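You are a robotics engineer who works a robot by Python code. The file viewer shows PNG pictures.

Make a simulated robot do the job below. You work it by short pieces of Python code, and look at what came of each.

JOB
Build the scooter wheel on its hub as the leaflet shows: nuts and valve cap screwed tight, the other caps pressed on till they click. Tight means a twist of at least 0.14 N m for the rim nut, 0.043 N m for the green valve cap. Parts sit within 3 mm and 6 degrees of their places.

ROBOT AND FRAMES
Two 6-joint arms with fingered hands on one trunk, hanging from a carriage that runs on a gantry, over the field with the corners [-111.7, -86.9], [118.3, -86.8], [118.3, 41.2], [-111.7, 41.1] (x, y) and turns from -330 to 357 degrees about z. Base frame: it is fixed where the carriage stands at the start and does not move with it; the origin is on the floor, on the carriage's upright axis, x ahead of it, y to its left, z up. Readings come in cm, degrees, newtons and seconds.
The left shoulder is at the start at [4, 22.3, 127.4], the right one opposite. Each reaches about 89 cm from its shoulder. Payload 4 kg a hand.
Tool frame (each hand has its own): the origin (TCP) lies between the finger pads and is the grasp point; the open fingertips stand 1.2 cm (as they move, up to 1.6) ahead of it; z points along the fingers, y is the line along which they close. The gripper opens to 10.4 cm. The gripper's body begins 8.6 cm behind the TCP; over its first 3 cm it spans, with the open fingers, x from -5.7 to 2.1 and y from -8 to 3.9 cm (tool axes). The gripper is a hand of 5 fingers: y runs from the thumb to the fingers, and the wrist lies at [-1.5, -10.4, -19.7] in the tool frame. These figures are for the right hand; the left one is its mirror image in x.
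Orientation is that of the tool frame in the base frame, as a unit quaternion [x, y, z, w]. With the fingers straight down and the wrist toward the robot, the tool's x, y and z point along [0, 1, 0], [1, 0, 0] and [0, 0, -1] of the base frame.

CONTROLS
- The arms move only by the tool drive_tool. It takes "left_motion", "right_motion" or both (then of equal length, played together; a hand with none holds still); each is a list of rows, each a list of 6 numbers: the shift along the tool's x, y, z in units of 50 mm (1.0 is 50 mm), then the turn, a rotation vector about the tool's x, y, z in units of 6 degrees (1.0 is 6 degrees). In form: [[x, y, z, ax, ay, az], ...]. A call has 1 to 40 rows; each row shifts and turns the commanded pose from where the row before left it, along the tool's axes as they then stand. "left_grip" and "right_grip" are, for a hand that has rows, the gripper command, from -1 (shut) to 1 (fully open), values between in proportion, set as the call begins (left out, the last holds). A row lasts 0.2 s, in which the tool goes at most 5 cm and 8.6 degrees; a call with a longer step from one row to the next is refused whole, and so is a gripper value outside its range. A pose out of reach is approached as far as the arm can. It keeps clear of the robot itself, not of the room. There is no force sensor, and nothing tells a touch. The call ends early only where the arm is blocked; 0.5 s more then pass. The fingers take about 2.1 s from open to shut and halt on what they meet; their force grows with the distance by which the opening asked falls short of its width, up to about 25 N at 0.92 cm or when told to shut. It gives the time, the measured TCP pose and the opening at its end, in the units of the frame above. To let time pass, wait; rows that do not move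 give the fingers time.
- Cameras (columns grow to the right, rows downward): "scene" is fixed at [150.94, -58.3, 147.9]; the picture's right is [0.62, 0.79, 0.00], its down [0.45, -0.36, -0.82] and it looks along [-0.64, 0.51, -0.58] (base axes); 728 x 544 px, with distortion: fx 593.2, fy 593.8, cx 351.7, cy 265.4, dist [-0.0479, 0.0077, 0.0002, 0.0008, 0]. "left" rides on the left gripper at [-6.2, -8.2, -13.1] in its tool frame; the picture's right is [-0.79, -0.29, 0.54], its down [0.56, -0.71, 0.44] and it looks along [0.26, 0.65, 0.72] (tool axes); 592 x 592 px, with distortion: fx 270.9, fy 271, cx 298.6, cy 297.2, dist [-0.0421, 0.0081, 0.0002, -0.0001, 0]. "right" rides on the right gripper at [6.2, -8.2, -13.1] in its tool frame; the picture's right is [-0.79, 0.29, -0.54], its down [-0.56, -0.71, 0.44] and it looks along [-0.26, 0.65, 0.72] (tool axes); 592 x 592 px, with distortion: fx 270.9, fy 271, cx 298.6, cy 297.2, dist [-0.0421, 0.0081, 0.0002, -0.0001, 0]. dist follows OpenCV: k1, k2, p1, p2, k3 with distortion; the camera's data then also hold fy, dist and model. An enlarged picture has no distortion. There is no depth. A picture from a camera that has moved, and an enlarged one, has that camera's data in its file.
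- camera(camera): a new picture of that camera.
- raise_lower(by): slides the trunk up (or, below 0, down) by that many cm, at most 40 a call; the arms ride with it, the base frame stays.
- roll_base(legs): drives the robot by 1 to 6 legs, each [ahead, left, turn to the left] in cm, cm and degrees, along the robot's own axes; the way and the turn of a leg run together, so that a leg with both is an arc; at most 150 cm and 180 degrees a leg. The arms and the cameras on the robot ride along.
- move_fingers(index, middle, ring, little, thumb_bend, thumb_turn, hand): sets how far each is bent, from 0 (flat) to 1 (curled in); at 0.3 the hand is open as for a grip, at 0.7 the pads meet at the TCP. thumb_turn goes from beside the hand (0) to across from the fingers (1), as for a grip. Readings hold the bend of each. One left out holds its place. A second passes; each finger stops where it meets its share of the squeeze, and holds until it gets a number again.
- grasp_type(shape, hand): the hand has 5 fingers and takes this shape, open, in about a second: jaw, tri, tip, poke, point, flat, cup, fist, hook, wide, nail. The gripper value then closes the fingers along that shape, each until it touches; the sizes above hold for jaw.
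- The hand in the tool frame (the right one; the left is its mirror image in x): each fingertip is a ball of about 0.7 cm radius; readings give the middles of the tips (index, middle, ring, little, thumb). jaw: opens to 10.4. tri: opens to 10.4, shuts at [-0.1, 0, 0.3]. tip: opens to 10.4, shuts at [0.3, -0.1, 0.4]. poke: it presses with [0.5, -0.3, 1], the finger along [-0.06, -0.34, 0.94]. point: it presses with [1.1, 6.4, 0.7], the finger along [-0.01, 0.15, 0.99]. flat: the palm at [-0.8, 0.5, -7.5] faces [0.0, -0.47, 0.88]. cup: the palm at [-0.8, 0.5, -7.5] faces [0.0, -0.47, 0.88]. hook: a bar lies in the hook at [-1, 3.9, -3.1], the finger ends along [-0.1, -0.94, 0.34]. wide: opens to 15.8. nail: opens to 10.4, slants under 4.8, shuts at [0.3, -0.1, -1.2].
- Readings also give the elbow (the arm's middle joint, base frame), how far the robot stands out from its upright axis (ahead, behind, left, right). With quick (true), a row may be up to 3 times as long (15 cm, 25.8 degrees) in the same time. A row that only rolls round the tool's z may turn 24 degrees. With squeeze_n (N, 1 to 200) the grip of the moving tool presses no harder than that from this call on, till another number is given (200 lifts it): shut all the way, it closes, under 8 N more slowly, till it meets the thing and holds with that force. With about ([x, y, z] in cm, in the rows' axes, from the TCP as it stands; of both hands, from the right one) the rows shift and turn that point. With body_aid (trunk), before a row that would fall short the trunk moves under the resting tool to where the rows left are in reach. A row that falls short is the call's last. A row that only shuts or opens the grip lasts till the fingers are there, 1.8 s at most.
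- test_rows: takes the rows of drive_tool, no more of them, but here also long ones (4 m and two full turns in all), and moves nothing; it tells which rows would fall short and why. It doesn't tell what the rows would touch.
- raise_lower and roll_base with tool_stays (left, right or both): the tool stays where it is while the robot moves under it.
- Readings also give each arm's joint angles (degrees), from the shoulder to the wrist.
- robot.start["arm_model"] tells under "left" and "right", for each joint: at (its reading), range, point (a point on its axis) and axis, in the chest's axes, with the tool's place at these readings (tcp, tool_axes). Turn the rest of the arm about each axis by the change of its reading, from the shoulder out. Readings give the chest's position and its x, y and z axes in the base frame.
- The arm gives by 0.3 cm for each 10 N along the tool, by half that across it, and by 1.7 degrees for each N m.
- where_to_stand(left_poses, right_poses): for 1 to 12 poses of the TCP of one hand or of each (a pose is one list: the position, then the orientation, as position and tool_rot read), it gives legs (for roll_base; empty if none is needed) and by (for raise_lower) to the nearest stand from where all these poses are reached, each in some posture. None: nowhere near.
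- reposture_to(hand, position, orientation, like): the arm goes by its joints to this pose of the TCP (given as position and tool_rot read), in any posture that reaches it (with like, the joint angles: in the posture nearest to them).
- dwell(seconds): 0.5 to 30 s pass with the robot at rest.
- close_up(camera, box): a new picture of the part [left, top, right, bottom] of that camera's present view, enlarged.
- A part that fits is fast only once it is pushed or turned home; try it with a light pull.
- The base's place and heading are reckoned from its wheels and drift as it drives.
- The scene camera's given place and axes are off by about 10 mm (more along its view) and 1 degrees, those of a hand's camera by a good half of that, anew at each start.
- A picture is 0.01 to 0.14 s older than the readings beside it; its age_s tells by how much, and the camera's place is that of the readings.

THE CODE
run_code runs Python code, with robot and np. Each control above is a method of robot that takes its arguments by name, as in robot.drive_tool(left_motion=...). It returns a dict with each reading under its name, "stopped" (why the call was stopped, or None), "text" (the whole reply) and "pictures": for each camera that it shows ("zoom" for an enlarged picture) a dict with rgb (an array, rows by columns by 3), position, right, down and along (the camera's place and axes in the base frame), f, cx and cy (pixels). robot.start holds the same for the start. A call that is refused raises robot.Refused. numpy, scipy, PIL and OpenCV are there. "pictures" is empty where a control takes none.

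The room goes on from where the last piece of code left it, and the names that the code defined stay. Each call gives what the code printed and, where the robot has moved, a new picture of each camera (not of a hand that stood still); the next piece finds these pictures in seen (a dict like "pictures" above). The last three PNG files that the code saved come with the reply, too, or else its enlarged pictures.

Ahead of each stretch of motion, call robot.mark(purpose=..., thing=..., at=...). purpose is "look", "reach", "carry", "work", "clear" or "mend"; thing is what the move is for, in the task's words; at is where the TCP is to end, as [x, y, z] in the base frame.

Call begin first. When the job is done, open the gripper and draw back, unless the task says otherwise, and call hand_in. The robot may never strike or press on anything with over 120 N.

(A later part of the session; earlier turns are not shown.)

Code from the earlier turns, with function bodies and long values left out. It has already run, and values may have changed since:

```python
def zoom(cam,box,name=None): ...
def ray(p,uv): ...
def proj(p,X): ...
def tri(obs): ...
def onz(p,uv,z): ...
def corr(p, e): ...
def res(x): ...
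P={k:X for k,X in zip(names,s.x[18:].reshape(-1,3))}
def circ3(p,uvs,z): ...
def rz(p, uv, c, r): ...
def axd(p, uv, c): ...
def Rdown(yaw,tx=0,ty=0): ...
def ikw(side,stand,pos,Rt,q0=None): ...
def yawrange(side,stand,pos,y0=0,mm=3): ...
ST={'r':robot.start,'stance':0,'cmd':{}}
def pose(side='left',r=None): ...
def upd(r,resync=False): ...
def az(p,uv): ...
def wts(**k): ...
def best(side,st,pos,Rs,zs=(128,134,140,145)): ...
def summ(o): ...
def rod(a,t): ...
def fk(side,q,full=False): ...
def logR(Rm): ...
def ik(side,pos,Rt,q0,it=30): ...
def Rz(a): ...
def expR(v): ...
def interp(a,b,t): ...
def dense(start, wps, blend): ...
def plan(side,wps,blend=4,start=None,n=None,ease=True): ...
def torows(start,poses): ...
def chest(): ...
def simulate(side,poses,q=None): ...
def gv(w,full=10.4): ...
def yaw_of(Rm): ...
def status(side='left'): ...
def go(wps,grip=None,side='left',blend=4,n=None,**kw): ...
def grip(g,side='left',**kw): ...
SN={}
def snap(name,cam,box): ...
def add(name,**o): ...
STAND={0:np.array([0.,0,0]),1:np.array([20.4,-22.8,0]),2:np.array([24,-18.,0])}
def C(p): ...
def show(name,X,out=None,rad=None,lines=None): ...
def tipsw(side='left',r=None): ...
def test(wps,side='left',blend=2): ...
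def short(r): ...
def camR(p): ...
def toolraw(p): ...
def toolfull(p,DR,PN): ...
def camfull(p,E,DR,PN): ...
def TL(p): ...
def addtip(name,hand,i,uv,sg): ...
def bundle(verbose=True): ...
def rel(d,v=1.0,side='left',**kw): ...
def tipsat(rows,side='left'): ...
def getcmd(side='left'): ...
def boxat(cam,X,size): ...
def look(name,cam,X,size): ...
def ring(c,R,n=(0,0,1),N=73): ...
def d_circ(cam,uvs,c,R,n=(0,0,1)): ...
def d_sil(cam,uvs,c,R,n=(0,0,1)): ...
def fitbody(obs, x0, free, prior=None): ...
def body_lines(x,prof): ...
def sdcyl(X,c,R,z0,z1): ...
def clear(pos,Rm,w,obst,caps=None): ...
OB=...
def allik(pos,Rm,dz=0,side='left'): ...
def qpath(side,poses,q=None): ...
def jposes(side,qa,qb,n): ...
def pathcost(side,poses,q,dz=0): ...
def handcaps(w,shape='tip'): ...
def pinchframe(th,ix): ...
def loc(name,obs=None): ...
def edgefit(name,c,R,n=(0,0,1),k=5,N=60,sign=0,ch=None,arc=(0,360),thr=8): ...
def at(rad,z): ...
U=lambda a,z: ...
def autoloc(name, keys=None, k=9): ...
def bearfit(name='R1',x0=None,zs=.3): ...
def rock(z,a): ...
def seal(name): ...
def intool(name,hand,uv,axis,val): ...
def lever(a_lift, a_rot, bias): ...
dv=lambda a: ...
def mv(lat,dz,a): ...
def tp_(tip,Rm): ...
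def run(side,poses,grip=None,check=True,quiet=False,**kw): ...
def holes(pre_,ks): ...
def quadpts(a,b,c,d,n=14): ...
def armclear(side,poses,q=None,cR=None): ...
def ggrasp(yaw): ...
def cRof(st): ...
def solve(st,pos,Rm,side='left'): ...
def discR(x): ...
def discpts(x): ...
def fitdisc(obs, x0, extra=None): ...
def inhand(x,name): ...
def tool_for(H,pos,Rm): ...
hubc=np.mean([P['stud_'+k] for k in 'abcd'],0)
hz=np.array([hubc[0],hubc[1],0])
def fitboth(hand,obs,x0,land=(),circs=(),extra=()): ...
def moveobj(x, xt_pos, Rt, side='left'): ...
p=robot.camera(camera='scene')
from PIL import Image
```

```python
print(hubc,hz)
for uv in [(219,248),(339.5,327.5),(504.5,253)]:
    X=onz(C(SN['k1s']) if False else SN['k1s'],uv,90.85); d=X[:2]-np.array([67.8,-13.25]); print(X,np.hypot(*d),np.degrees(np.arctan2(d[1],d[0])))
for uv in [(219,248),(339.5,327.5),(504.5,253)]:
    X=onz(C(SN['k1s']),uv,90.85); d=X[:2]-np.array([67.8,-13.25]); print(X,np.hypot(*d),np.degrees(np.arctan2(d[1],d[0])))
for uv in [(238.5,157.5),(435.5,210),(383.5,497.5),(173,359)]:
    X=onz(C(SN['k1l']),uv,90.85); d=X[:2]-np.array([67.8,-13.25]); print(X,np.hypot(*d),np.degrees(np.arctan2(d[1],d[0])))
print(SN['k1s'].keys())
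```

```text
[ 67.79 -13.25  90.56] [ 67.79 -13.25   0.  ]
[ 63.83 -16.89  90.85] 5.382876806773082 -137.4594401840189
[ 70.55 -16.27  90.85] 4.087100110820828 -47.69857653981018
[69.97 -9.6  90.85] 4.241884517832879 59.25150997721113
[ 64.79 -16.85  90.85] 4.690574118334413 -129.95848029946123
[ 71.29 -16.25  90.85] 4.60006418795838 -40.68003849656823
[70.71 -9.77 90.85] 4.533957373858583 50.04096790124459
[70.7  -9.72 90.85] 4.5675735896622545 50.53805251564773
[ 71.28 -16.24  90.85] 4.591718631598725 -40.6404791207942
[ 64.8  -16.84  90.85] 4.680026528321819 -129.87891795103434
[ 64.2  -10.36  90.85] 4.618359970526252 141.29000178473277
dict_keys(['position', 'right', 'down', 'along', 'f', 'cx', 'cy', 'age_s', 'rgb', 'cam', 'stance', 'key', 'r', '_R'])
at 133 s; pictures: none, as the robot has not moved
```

```python
c0=np.array([67.78,-13.27,0])
robot.mark(purpose='reach',thing='grey inner rim half',at=[67.78,-13.27,91.7])
R1=Rdown(25,0,0)
go([(c0+[0,0,93.6],R1,0.6,3.0),(c0+[0,0,92.3],R1,0.4),(c0+[0,0,91.7],R1,0.2)],grip=1.0,blend=2)
status(); print(ST['r']['left_fingertips']); print(tipsw())
look('k2s','scene',np.array([67.8,-13.25,90]),130)
```

```text
left t 136.1 pos [ 67.77 -13.28  92.  ] yaw 25.1 dev [-0.01 -0.01  0.3 ] rot dev [ 0.24 -0.69  0.07] w 10.01 q [-22.  -6.   0.  97. -45. -64.  80.] chest z 151.38
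left t 136.1 pos [ 67.77 -13.28  92.  ] yaw 25.1 dev [-0.01 -0.01  0.3 ] rot dev [ 0.24 -0.69  0.07] w 10.01 q [-22.  -6.   0.  97. -45. -64.  80.] chest z 151.38
[[-1.11, 5.84, 0.29], [1.0, 5.93, 0.38], [2.58, -0.68, -5.56], [4.19, -0.92, -6.1], [0.01, -6.01, 0.06]]
[array([ 73.53, -11.81,  91.79]), array([72.72, -9.86, 91.69]), array([ 65.99, -11.25,  97.55]), array([65.09, -9.9 , 98.08]), array([ 62.32, -15.82,  91.86])]
at 136 s; pictures: scene, left, k2s.png
```

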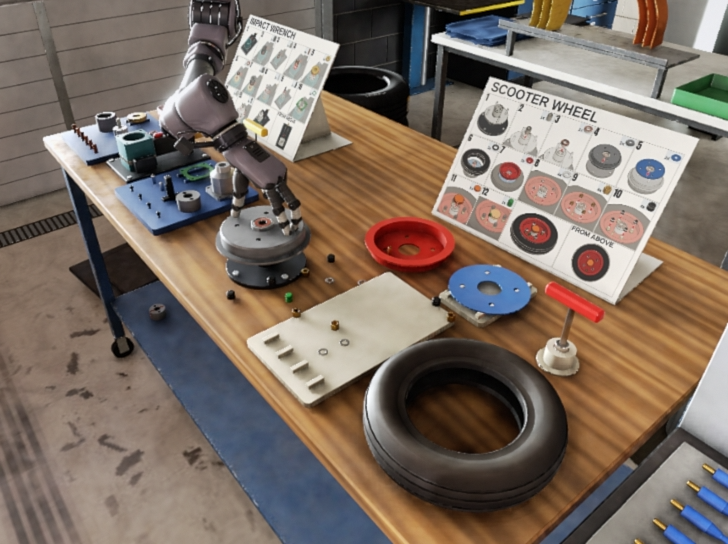

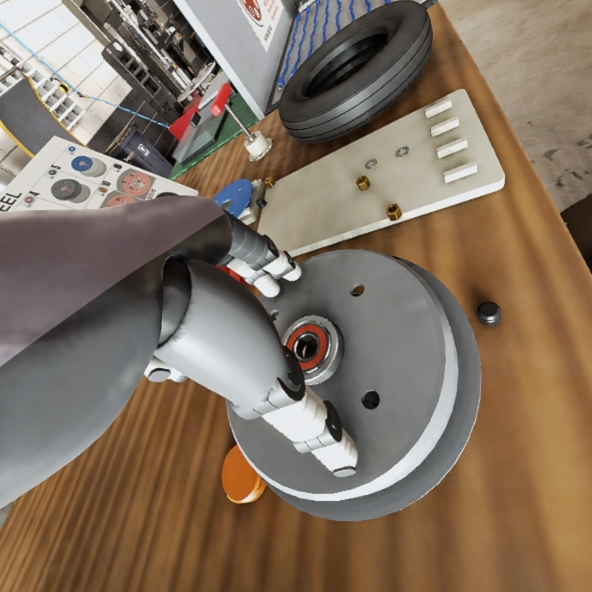

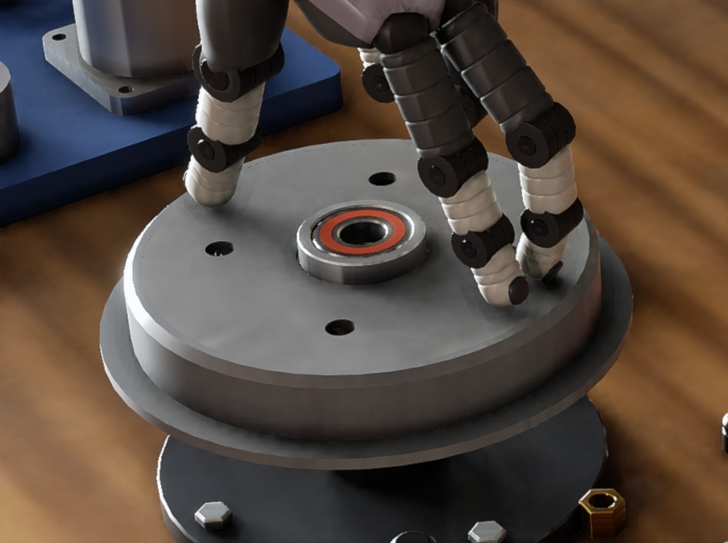

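```python
robot.mark(purpose='work',thing='grey inner rim half',at=[67.78,-13.27,91.7])
go([(c0+[0,0,91.7],Rdown(18.5,0,0),0.5,0.9)],blend=1)
status(); print(ST['r']['left_fingertips'])
look('k3s','scene',np.array([67.8,-13.25,90]),130)
```

```text
left t 138.4 pos [ 67.97 -13.17  91.93] yaw 18.6 dev [0.19 0.1  0.23] rot dev [ 0.42 -0.59  0.05] w 10.02 q [-23.  -5.   0.  98. -43. -60.  74.] chest z 151.37
left t 138.4 pos [ 67.97 -13.17  91.93] yaw 18.6 dev [0.19 0.1  0.23] rot dev [ 0.42 -0.59  0.05] w 10.02 q [-23.  -5.   0.  98. -43. -60.  74.] chest z 151.37
[[-1.11, 5.84, 0.29], [1.0, 5.93, 0.38], [2.58, -0.68, -5.56], [4.19, -0.92, -6.1], [0.01, -6.01, 0.06]]
at 138 s; pictures: scene, left, k3s.png
```

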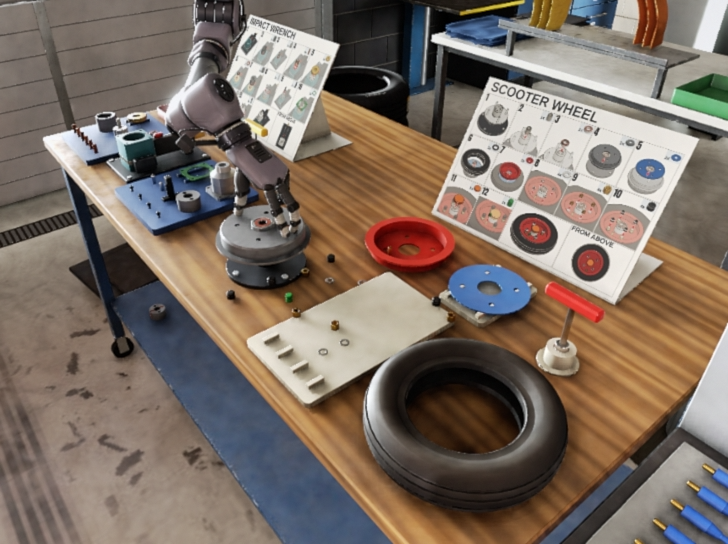

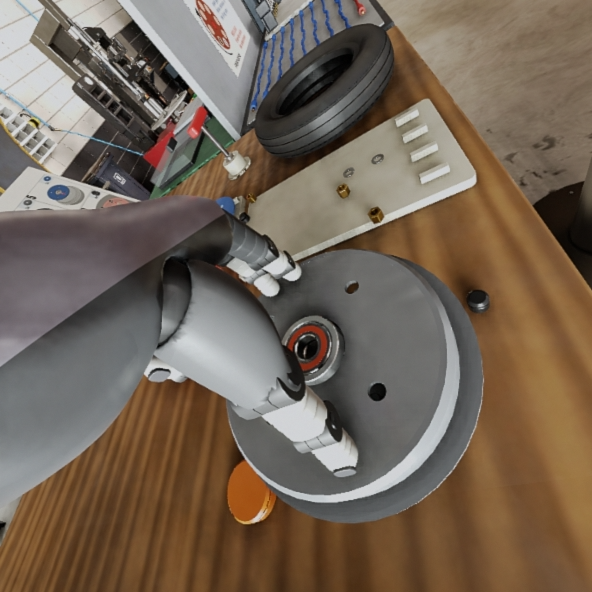

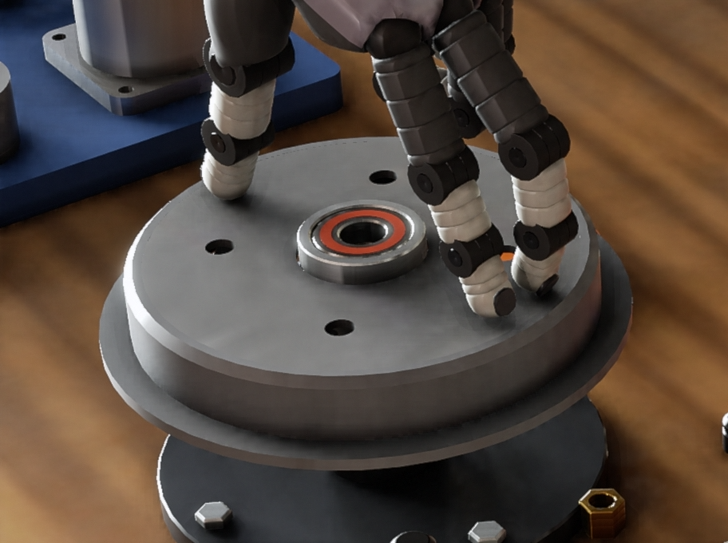

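```python
tw=tipsw(); print(tw)
look('k4s1','scene',tw[4]+[1,0,-0.5],45)
look('k4s2','scene',(tw[0]+tw[1])/2+[-1,-1,-0.5],50)
look('k4l','left',np.array([64.2,-16.5,91]),130)
```

```text
[array([ 73.86, -12.36,  91.71]), array([ 73.28, -10.33,  91.63]), array([ 66.45, -10.98,  97.49]), array([65.7 , -9.54, 98.03]), array([ 62.27, -15.07,  91.8 ])]
at 138 s; pictures: k4s1.png, k4s2.png, k4l.png
```

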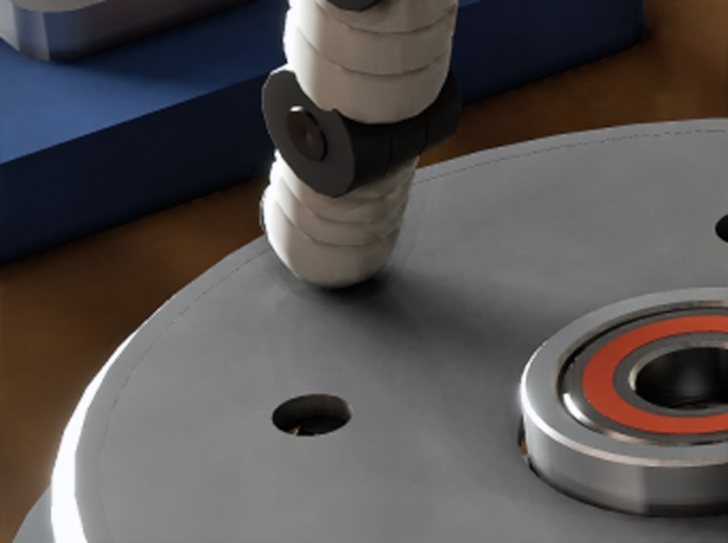

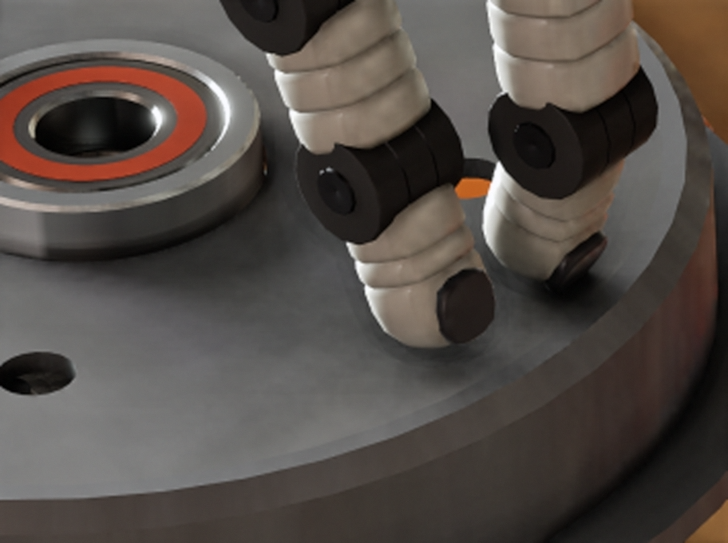

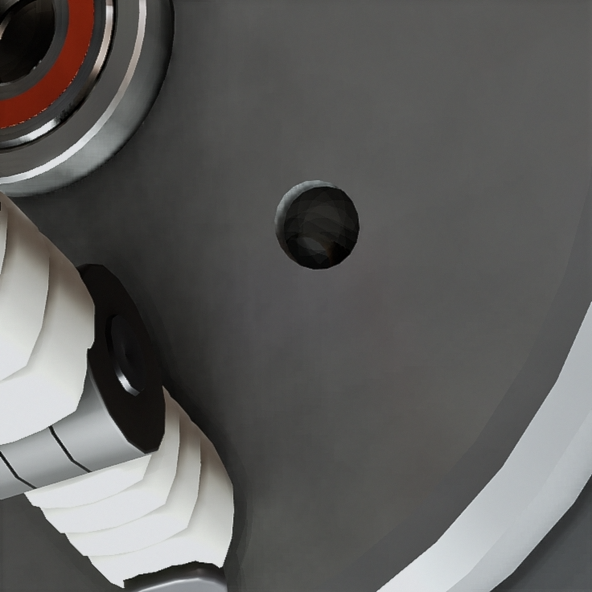

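```python
robot.mark(purpose='mend',thing='grey inner rim half',at=[70.8,-12.0,91.3])
az=22
R2=Rdown(az,10,0)
def tcp_for(tipw,Rm,loc_): return np.array(tipw)-Rm@np.array(loc_)
tipT=c0+np.r_[dv(az)[:2]*8.62,90.0]
pT=tcp_for(tipT,R2,[-0.05,5.89,0.34]); print(pT, pT+R2@np.array([0,-6.0,0.06]))
p_now=np.array(ST['r']['left_position'])
wps=[(p_now+np.r_[dv(az)[:2]*0.6,0.9],Rdown(20,2,0),0.6,3),(pT+[0,0,1.5],Rdown(az,7,0),0.7,3),(pT,R2,0.5,3)]
go(wps,blend=2,squeeze_n=6)
r=robot.move_fingers(index=0.42,middle=0.42,hand='left'); upd(r)
status(); print(ST['r']['left_fingertips'],ST['r']['left_bend']); tw=tipsw(); print([np.round([np.hypot(*(t-c0)[:2]),t[2]],2) for t in tw])
look('k5s','scene',np.array([67.8,-13.25,90]),130)
```

```text
[ 70.43 -12.15  91.36] [ 64.94 -14.36  92.34]
left t 140.5 pos [ 70.36 -12.11  91.42] yaw 22.0 dev [-0.07  0.04  0.06] rot dev [-0.09 -0.18  0.03] w 10.01 q [-18.   3.   0.  99. -23. -70.  71.] chest z 151.37
left t 141.8 pos [ 70.49 -12.07  91.36] yaw 22.0 dev [0.06 0.08 0.  ] rot dev [-0.09 -0.18  0.03] w 9.92 q [-18.   3.   0.  99. -23. -70.  71.] chest z 151.37
[[-1.0, 5.38, 0.42], [1.0, 5.21, 0.3], [2.58, -0.68, -5.56], [4.19, -0.92, -6.1], [0.06, -5.87, 0.08]] [0.32, 0.36, 0.95, 0.96, 0.12, 0.98]
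[array([ 8.24, 90.03]), array([ 8.12, 90.17]), array([ 4.22, 96.95]), array([ 5.3 , 97.52]), array([ 2.84, 92.29])]
at 142 s; pictures: scene, left, k5s.png
```

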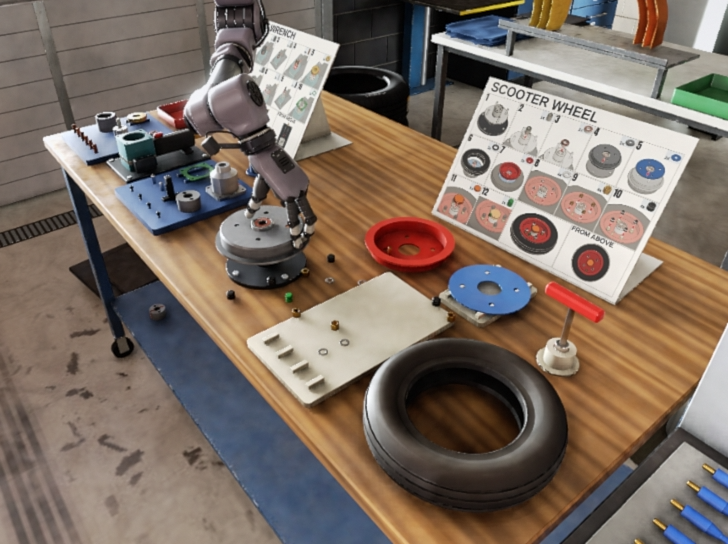

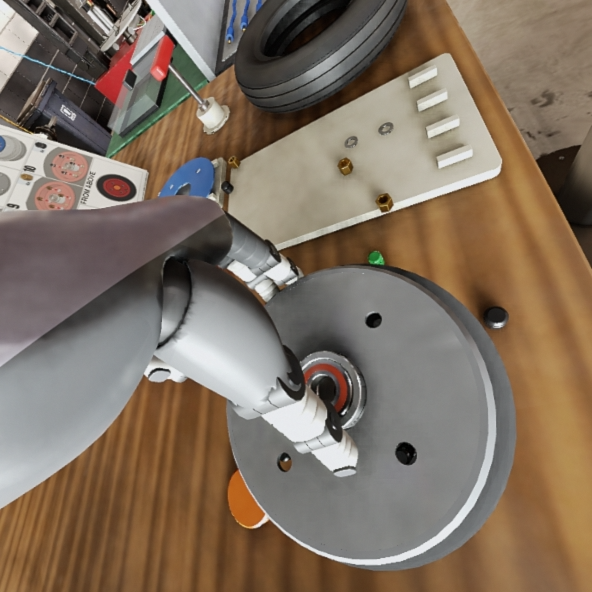

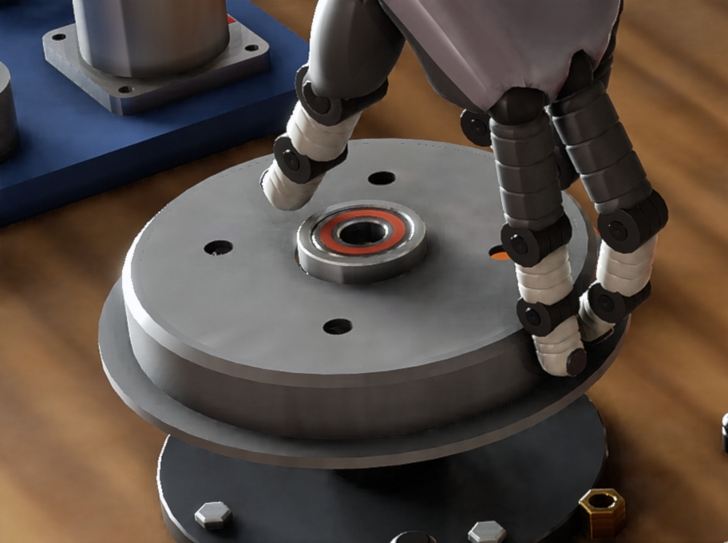

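```python
def about(pos,Rm,ang,c=None):
    c=c0 if c is None else c
    Q=Rz(ang); p=np.array(pos,float); 
    return np.r_[c[:2],0]+Q@(p-np.r_[c[:2],0]), Q@Rm
print(Rz(90).round(2))
robot.mark(purpose='work',thing='grey inner rim half',at=[70.5,-12.4,91.3])
p5,R5=about(pT,R2,-5.3)
go([(p5,R5,0.5,1.0)],blend=1)
status(); print(ST['r']['left_fingertips'],ST['r']['left_bend'])
look('k6s','scene',np.array([67.8,-13.25,90]),130)
look('k6l','left',np.array([67.8,-13.25,91]),300)
```

```text
[[ 0. -1.  0.]
 [ 1.  0.  0.]
 [ 0.  0.  1.]]
left t 143.6 pos [ 70.47 -12.5   91.29] yaw 17.0 dev [-0.05 -0.11 -0.07] rot dev [ 0.04 -0.15  0.27] w 9.98 q [-19.   4.   0. 100. -22. -68.  66.] chest z 151.37
left t 143.6 pos [ 70.47 -12.5   91.29] yaw 17.0 dev [-0.05 -0.11 -0.07] rot dev [ 0.04 -0.15  0.27] w 9.98 q [-19.   4.   0. 100. -22. -68.  66.] chest z 151.37
[[-1.16, 5.51, 0.36], [0.99, 4.94, 0.39], [2.58, -0.68, -5.56], [4.19, -0.92, -6.1], [0.06, -5.87, 0.08]] [0.32, 0.38, 0.95, 0.96, 0.09, 0.98]
at 144 s; pictures: scene, left, k6s.png, k6l.png
```

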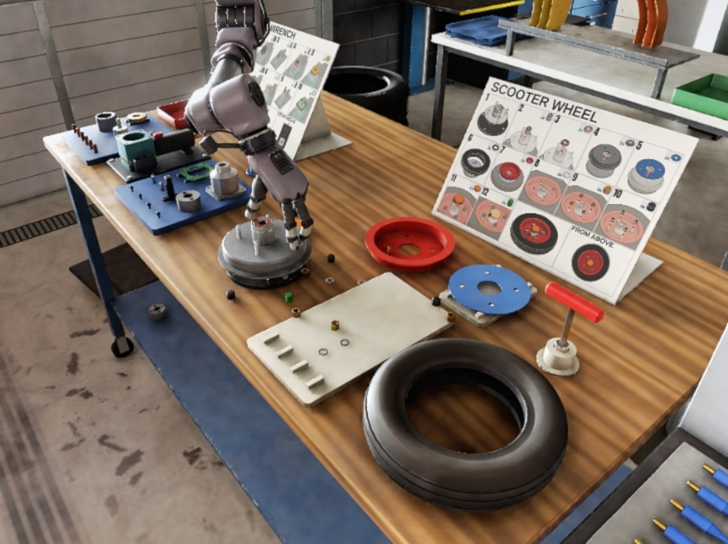

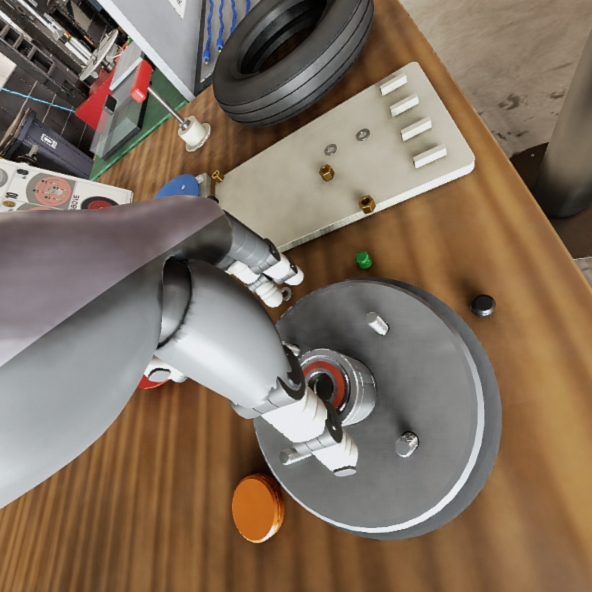

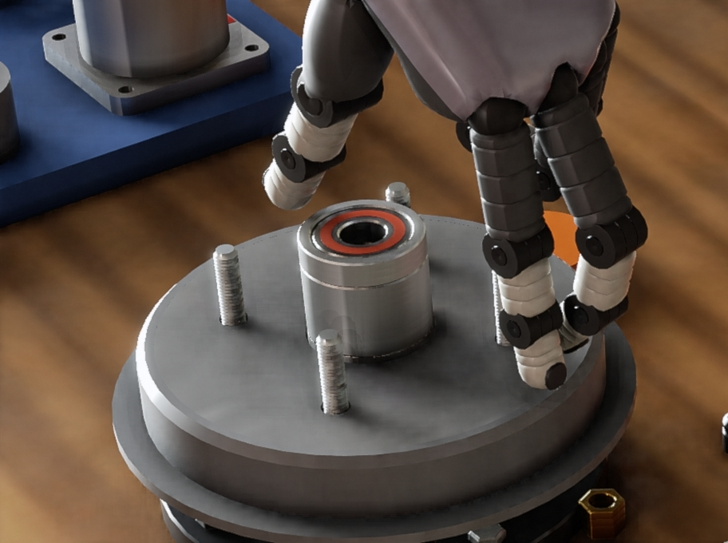

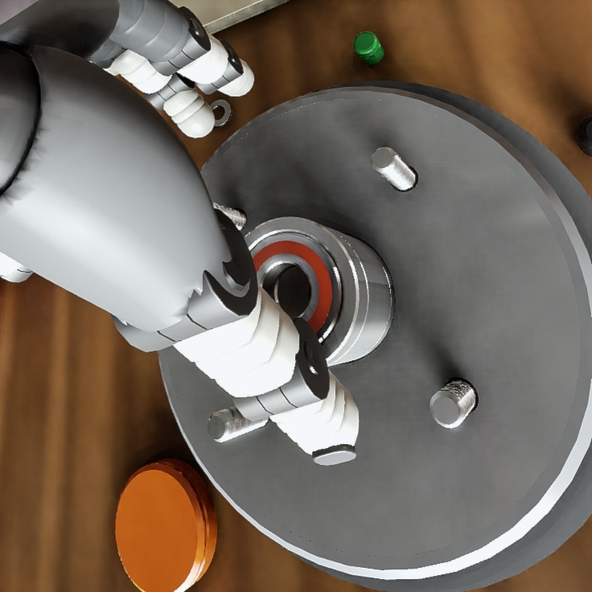

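```python
studs={'a':np.array([64.57,-16.48]),'b':np.array([64.57,-10.02]),'c':np.array([71.03,-10.01]),'d':np.array([71.03,-16.5])}
for k,uv,nm in [('a',(232.5,320.5),'k6s'),('d',(335,409),'k6s'),('d',(404,179),'k6l'),('a',(460,395),'k6l')]:
    print(k,nm,axd(C(SN[nm]),uv,np.r_[studs[k],0]))
show('k6s',[np.r_[s,87.93] for s in studs.values()],lines=[ring(c0+[0,0,87.93],7.3),ring(c0+[0,0,85.65],8.6),ring(c0+[0,0,87.93],2.1)])
show('k6l',[np.r_[s,87.93] for s in studs.values()],lines=[ring(c0+[0,0,87.93],7.3),ring(c0+[0,0,85.65],8.6),ring(c0+[0,0,87.93],2.1)])
```

```text
Traceback (most recent call last):
  File "code111", line 3, in <module>
    print(k,nm,axd(C(SN[nm]),uv,np.r_[studs[k],0]))
               ~~~^^^^^^^^^^^^^^^^^^^^^^^^^^^^^^^^
  File "code10", line 13, in axd
    o,d=ray(C(p),uv);oo=o[:2]-np.array(c[:2]);t=-(oo@d[:2])/(d[:2]@d[:2]);X=o+t*d
            ~^^^
  File "code22", line 24, in C
    def C(p): return camfull(p,E,DR,PN)
                     ~~~~~~~^^^^^^^^^^^
  File "code32", line 20, in camfull
    if p['cam']=='scene':
       ~^^^^^^^
KeyError: 'cam'
at 144 s; pictures: none, as the robot has not moved
```

```python
for k,uv,nm in [('a',(232.5,320.5),'k6s'),('d',(335,409),'k6s'),('d',(404,179),'k6l'),('a',(460,395),'k6l')]:
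    print(k,nm,axd(SN[nm],uv,np.r_[studs[k],0]))
show('k6s',[np.r_[s,87.93] for s in studs.values()],lines=[ring(c0+[0,0,87.93],7.3),ring(c0+[0,0,85.65],8.6),ring(c0+[0,0,87.93],2.1)])
show('k6l',[np.r_[s,87.93] for s in studs.values()],lines=[ring(c0+[0,0,87.93],7.3),ring(c0+[0,0,85.65],8.6),ring(c0+[0,0,87.93],2.1)])
```

```text
a k6s (np.float64(0.1), np.float64(87.85))
d k6s (np.float64(0.06), np.float64(87.77))
d k6l (np.float64(0.01), np.float64(87.67))
a k6l (np.float64(0.05), np.float64(87.93))
at 144 s; pictures: k6s.png, k6l.png
```

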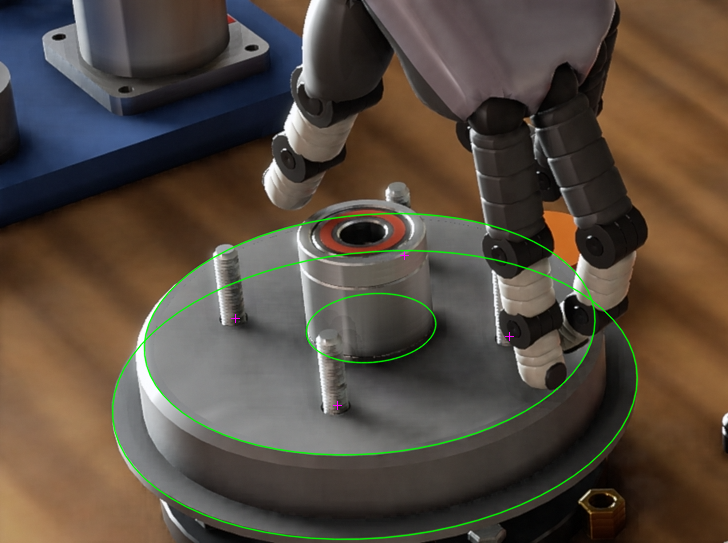

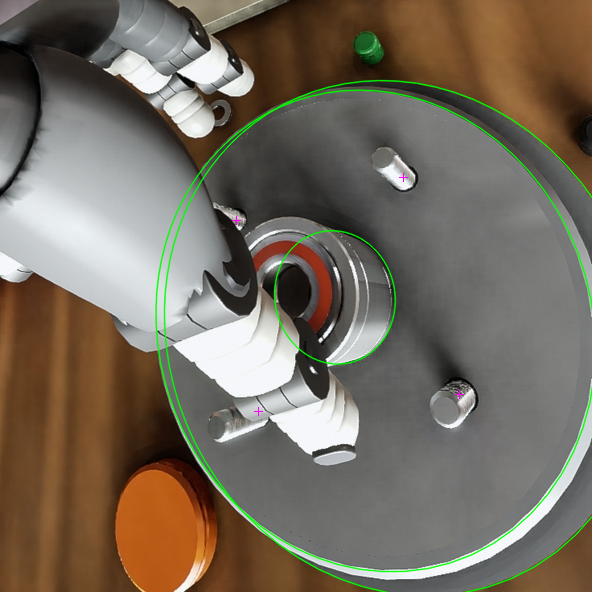

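```python
look('m0s','scene',np.array([74.2,-15.0,83.5]),70)
look('m1s','scene',np.array([74.2,-12.0,83.0]),130)
for k,v in P.items(): print(k,np.round(v,2))
am=robot.start['arm_model']['left']; print(am)
print(STAND)
```

```text
stud_a [ 64.56 -16.47  90.57]
stud_b [ 64.56 -10.01  90.58]
stud_c [ 71.03 -10.01  90.56]
stud_d [ 71.01 -16.5   90.55]
boss [ 67.77 -13.27  91.62]
spacer_top [ 79.88 -19.84  84.54]
green_top [ 79.18 -15.68  83.36]
cap1_top [ 72.15 -23.15  83.22]
cap2_top [73.85 -2.73 83.24]
wash1 [78.88 -6.64 82.17]
wash2 [83.07 -2.45 82.18]
wash3 [ 94.45 -15.38  83.15]
wash4 [ 94.07 -19.25  83.15]
nut1 [74.77 -9.19 83.12]
nut2 [ 84.32 -17.51  84.18]
nut3 [ 90.71 -14.39  84.19]
nut4 [100.82   1.61  84.18]
cap4 [96.34  2.69 84.23]
valve [81.08  5.68 85.41]
bluec [99.79 12.21 84.08]
redc [80.45 11.29 82.31]
g1 [49.18 18.92 84.57]
g2 [55.55 20.16 84.57]
g3 [56.79 13.78 84.57]
g4 [50.42 12.54 84.57]
r1 [76.82 14.17 82.34]
r2 [83.26 14.94 82.34]
r4 [77.58  7.73 82.34]
b1 [96.47 15.5  84.06]
b2 [102.99  15.55  84.06]
b3 [103.03   9.    84.06]
b4 [96.45  9.02 84.06]
bolt1 [67.82 -6.85 83.35]
bolt2 [ 67.79 -19.63  83.34]
bolt3 [ 74.15 -13.24  83.34]
cap3 [ 74.27 -16.03  84.24]
spacer2 [ 72.75 -26.06  84.52]
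bear [ 70.1  -10.24  83.87]
{'at': [39.31, -9.39, 0.0, 103.39, -9.71, -105.52, -2.23], 'range': [[-66.0, 170.0], [-23.0, 147.0], [0.0, 0.0], [2.0, 144.0], [-164.0, 164.0], [-115.0, 115.0], [-172.0, 172.0]], 'point': [[4.0, 15.24, 0.0], [4.0, 22.3, 0.0], [10.45, 20.61, -7.88], [27.85, 16.68, -24.35], [36.24, 16.58, -18.32], [48.82, 23.62, -1.81], [52.13, 23.62, -6.2]], 'axis': [[0.0, -1.0, 0.0], [0.7738, 0.0, 0.6335], [0.0, 0.0, 0.0], [-0.1034, -0.9866, 0.1262], [-0.608, -0.0378, -0.793], [0.0309, -0.9992, 0.0239], [-0.6018, 0.0005, 0.7986]], 'slides': [False, False, False, False, False, False, False], 'tcp': [59.26, 22.11, -21.53], 'tool_axes': [[0.0002, 1.0, -0.0005], [1.0, -0.0002, 0.0], [0.0, -0.0005, -1.0]]}
{0: array([0., 0., 0.]), 1: array([ 20.4, -22.8,   0. ]), 2: array([ 24., -18.,   0.])}
at 144 s; pictures: m0s.png, m1s.png
```

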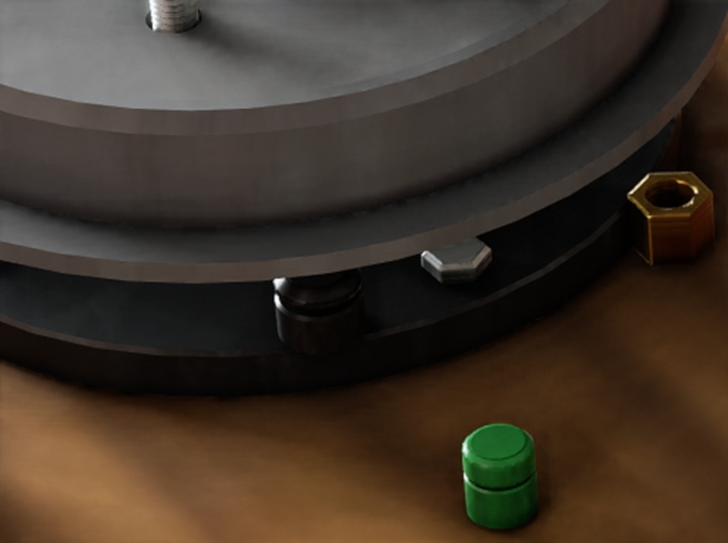

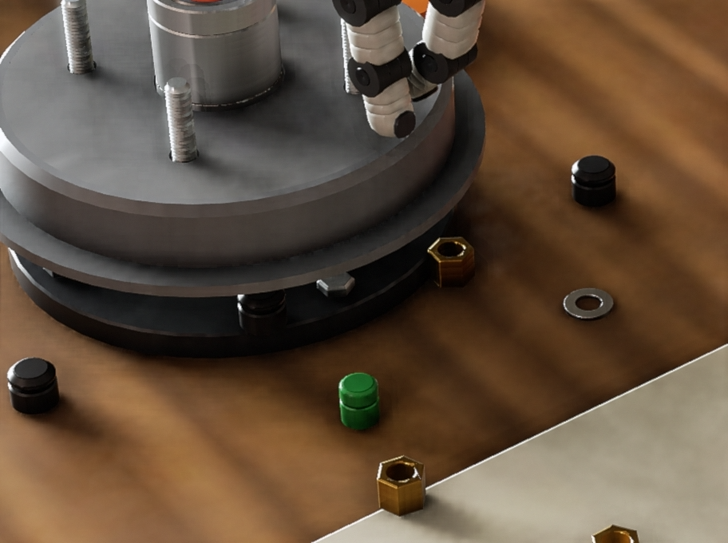

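```python
cc=np.array([67.79,-13.25,0])
show('m0s',[P['cap3'],P['nut1']],lines=[ring(cc+[0,0,82.95],7.5),ring(cc+[0,0,82.05],7.5),ring(cc+[0,0,85.35],8.6),ring(cc+[0,0,85.65],8.6),ring(P['cap3']*[1,1,0]+[0,0,82.95],0.76),ring(P['cap3']*[1,1,0]+[0,0,83.7],0.76),ring(P['nut1']*[1,1,0]+[0,0,82.05],0.72)])
import dis
print(OB if 'OB' in globals() else None)
print(handcaps(1.5))
```

```text
{'flange': (array([ 67.75, -13.29,  90.61]), 5.67, 87.25, 87.7), 'col': (array([ 67.75, -13.29,  90.61]), 2.02, 83, 91.7), 'base': (array([ 67.75, -13.29,  90.61]), 7.5, 82, 83.03), 'table': (array([ 67.75, -13.29,  90.61]), 99, 80, 82.05), 'nut1': (array([74.72, -9.24, 83.2 ]), 0.72, 82, 83.2), 'cap2': (array([73.79, -2.78, 83.31]), 0.78, 82, 83.31), 'bolt1': (array([67.71, -6.84, 83.39]), 0.62, 83, 83.42), 'bolt3': (array([ 74.1 , -13.26,  83.39]), 0.62, 83, 83.42), 'studc': (array([ 70.98, -10.06,  90.61]), 0.4, 87, 90.6), 'studb': (array([ 64.48, -10.03,  90.6 ]), 0.4, 87, 90.6), 'orange': ((59.9, -2), 2.4, 82, 83.3)}
[('idx', array([-0.53,  1.47,  0.4 ]), np.float64(0.68)), ('idx', array([-0.56,  1.64,  0.15]), np.float64(0.7166666666666668)), ('idx', array([-0.59,  1.8 , -0.1 ]), np.float64(0.7533333333333334)), ('idx', array([-0.63,  1.97, -0.35]), np.float64(0.79)), ('idx', array([-0.66,  2.14, -0.6 ]), np.float64(0.8266666666666667)), ('idx', array([-0.69,  2.3 , -0.85]), np.float64(0.8633333333333334)), ('idx', array([-0.73,  2.47, -1.1 ]), np.float64(0.9)), ('idx', array([-0.73,  2.47, -1.1 ]), np.float64(0.9)), ('idx', array([-0.76,  2.6 , -1.52]), np.float64(0.925)), ('idx', array([-0.8 ,  2.73, -1.95]), np.float64(0.9500000000000001)), ('idx', array([-0.83,  2.87, -2.38]), np.float64(0.9750000000000001)), ('idx', array([-0.86,  3.  , -2.8 ]), np.float64(1.0)), ('idx', array([-0.9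 ,  3.13, -3.23]), np.float64(1.0250000000000001)), ('idx', array([-0.93,  3.27, -3.65]), np.float64(1.05)), ('idx', array([-0.93,  3.27, -3.65]), np.float64(1.05)), ('idx', array([-0.97,  3.22, -4.36]), np.float64(1.0583333333333336)), ('idx', array([-1.02,  3.18, -5.07]), np.float64(1.0666666666666669)), ('idx', array([-1.06,  3.13, -5.78]), np.float64(1.0750000000000002)), ('idx', array([-1.11,  3.09, -6.48]), np.float64(1.0833333333333335)), ('idx', array([-1.16,  3.04, -7.19]), np.float64(1.0916666666666668)), ('idx', array([-1.2,  3. , -7.9]), np.float64(1.1)), ('th', array([ 0.  , -1.62,  0.33]), np.float64(0.75)), ('th', array([ 0.  , -1.79, -0.02]), np.float64(0.7916666666666666)), ('th', array([ 0.  , -1.95, -0.36]), np.float64(0.8333333333333333)), ('th', array([ 0.  , -2.12, -0.71]), np.float64(0.875)), ('th', array([ 0.  , -2.28, -1.06]), np.float64(0.9166666666666666)), ('th', array([ 0.  , -2.45, -1.4 ]), np.float64(0.9583333333333333)), ('th', array([ 0.  , -2.62, -1.75]), np.float64(1.0)), ('th', array([ 0.  , -2.62, -1.75]), np.float64(1.0)), ('th', array([ 0.  , -2.8 , -2.29]), np.float64(1.05)), ('th', array([ 0.  , -2.99, -2.83]), np.float64(1.1)), ('th', array([ 0.  , -3.18, -3.38]), np.float64(1.15)), ('th', array([ 0.  , -3.37, -3.92]), np.float64(1.2000000000000002)), ('th', array([ 0.  , -3.56, -4.46]), np.float64(1.25)), ('th', array([ 0.  , -3.75, -5.  ]), np.float64(1.3)), ('th', array([ 0.  , -3.75, -5.  ]), np.float64(1.3)), ('th', array([ 0.  , -3.87, -5.65]), np.float64(1.3166666666666669)), ('th', array([ 0. , -4. , -6.3]), np.float64(1.3333333333333335)), ('th', array([ 0.  , -4.12, -6.95]), np.float64(1.35)), ('th', array([ 0.  , -4.25, -7.6 ]), np.float64(1.3666666666666667)), ('th', array([ 0.  , -4.37, -8.25]), np.float64(1.3833333333333333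)), ('th', array([ 0. , -4.5, -8.9]), np.float64(1.4)), ('mid', array([ 0.9 , -0.43, -4.5 ]), np.float64(0.7)), ('mid', array([ 0.92, -0.26, -4.23]), np.float64(0.7416666666666667)), ('mid', array([ 0.93, -0.09, -3.97]), np.float64(0.7833333333333333)), ('mid', array([ 0.95,  0.08, -3.7 ]), np.float64(0.825)), ('mid', array([ 0.97,  0.26, -3.43]), np.float64(0.8666666666666667)), ('mid', array([ 0.98,  0.43, -3.17]), np.float64(0.9083333333333332)), ('mid', array([ 1. ,  0.6, -2.9]), np.float64(0.95)), ('mid', array([ 1. ,  0.6, -2.9]), np.float64(0.95)), ('mid', array([ 1.  ,  1.03, -2.92]), np.float64(0.975)), ('mid', array([ 1.  ,  1.47, -2.93]), np.float64(1.0)), ('mid', array([ 1.  ,  1.9 , -2.95]), np.float64(1.025)), ('mid', array([ 1.  ,  2.33, -2.97]), np.float64(1.05)), ('mid', array([ 1.  ,  2.77, -2.98]), np.float64(1.075)), ('mid', array([ 1. ,  3.2, -3. ]), np.float64(1.1)), ('mid', array([ 1. ,  3.2, -3. ]), np.float64(1.1)), ('mid', array([ 1.02,  3.13, -3.77]), np.float64(1.1)), ('mid', array([ 1.03,  3.07, -4.53]), np.float64(1.1)), ('mid', array([ 1.05,  3.  , -5.3 ]), np.float64(1.1)), ('mid', array([ 1.07,  2.93, -6.07]), np.float64(1.1)), ('mid', array([ 1.08,  2.87, -6.83]), np.float64(1.1)), ('mid', array([ 1.1,  2.8, -7.6]), np.float64(1.1)), ('ring', array([ 2.6, -0.7, -5.5]), np.float64(0.7)), ('ring', array([ 2.63, -0.53, -5.2 ]), np.float64(0.7416666666666667)), ('ring', array([ 2.67, -0.37, -4.9 ]), np.float64(0.7833333333333333)), ('ring', array([ 2.7, -0.2, -4.6]), np.float64(0.825)), ('ring', array([ 2.73, -0.03, -4.3 ]), np.float64(0.8666666666666667)), ('ring', array([ 2.77,  0.13, -4.  ]), np.float64(0.9083333333333332)), ('ring', array([ 2.8,  0.3, -3.7]), np.float64(0.95)), ('ring', array([ 2.8,  0.3, -3.7]), np.float64(0.95)), ('ring',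 array([ 2.82,  0.72, -3.65]), np.float64(0.975)), ('ring', array([ 2.83,  1.13, -3.6 ]), np.float64(1.0)), ('ring', array([ 2.85,  1.55, -3.55]), np.float64(1.025)), ('ring', array([ 2.87,  1.97, -3.5 ]), np.float64(1.05)), ('ring', array([ 2.88,  2.38, -3.45]), np.float64(1.075)), ('ring', array([ 2.9,  2.8, -3.4]), np.float64(1.1)), ('ring', array([ 2.9,  2.8, -3.4]), np.float64(1.1)), ('ring', array([ 2.95,  2.8 , -4.13]), np.float64(1.1)), ('ring', array([ 3.  ,  2.8 , -4.87]), np.float64(1.1)), ('ring', array([ 3.05,  2.8 , -5.6 ]), np.float64(1.1)), ('ring', array([ 3.1 ,  2.8 , -6.33]), np.float64(1.1)), ('ring', array([ 3.15,  2.8 , -7.07]), np.float64(1.1)), ('ring', array([ 3.2,  2.8, -7.8]), np.float64(1.1)), ('lit', array([ 4.2, -1. , -6.2]), np.float64(0.7)), ('lit', array([ 4.23, -0.83, -5.98]), np.float64(0.7333333333333334)), ('lit', array([ 4.27, -0.67, -5.77]), np.float64(0.7666666666666666)), ('lit', array([ 4.3 , -0.5 , -5.55]), np.float64(0.8)), ('lit', array([ 4.33, -0.33, -5.33]), np.float64(0.8333333333333333)), ('lit', array([ 4.37, -0.17, -5.12]), np.float64(0.8666666666666667)), ('lit', array([ 4.4,  0. , -4.9]), np.float64(0.9)), ('lit', array([ 4.4,  0. , -4.9]), np.float64(0.9)), ('lit', array([ 4.45,  0.33, -4.83]), np.float64(0.925)), ('lit', array([ 4.5 ,  0.67, -4.77]), np.float64(0.9500000000000001)), ('lit', array([ 4.55,  1.  , -4.7 ]), np.float64(0.9750000000000001)), ('lit', array([ 4.6 ,  1.33, -4.63]), np.float64(1.0)), ('lit', array([ 4.65,  1.67, -4.57]), np.float64(1.0250000000000001)), ('lit', array([ 4.7,  2. , -4.5]), np.float64(1.05)), ('lit', array([ 4.7,  2. , -4.5]), np.float64(1.05)), ('lit', array([ 4.75,  2.1 , -5.2 ]), np.float64(1.0416666666666667)), ('lit', array([ 4.8,  2.2, -5.9]), np.float64(1.0333333333333334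)), ('lit', array([ 4.85,  2.3 , -6.6 ]), np.float64(1.025)), ('lit', array([ 4.9,  2.4, -7.3]), np.float64(1.0166666666666666)), ('lit', array([ 4.95,  2.5 , -8.  ]), np.float64(1.0083333333333333)), ('lit', array([ 5. ,  2.6, -8.7]), np.float64(1.0))]
at 144 s; pictures: m0s.png
```

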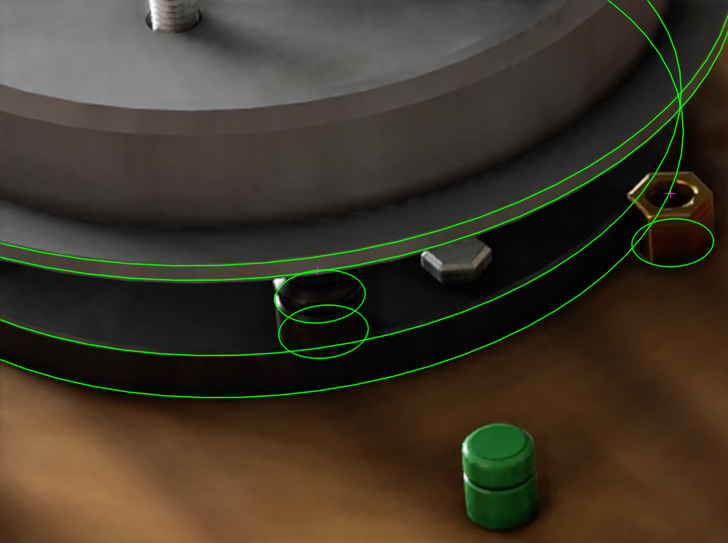

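```python
pos,Rm=pose()
camw=pos+Rm@np.array([-6.2,-8.2,-13.1]); wr=pos+Rm@np.array([1.5,-10.4,-19.7])
look('m2s','scene',camw,170)
show('m2s',[camw,wr,pos])
p=snap('m3s','scene',[0,0,728,544])
for uv in [(45,137),(130,250),(250,395),(378,543)]:
    print(onz(C(SN['m3s']),uv,82.05))
for uv in [(247,341),(307,401),(453,318),(388,272)]:
    print('tray',onz(C(SN['m3s']),uv,83.0))
```

```text
[-24.97 -29.89  82.05]
[ 46.07 -32.4   82.05]
[ 94.37 -32.82  82.05]
[122.96 -32.57  82.05]
tray [ 84.92 -27.81  83.  ]
tray [101.18 -27.36  83.  ]
tray [101.34   2.33  83.  ]
tray [84.6   2.44 83.  ]
at 144 s; pictures: m2s.png, m3s.png
```

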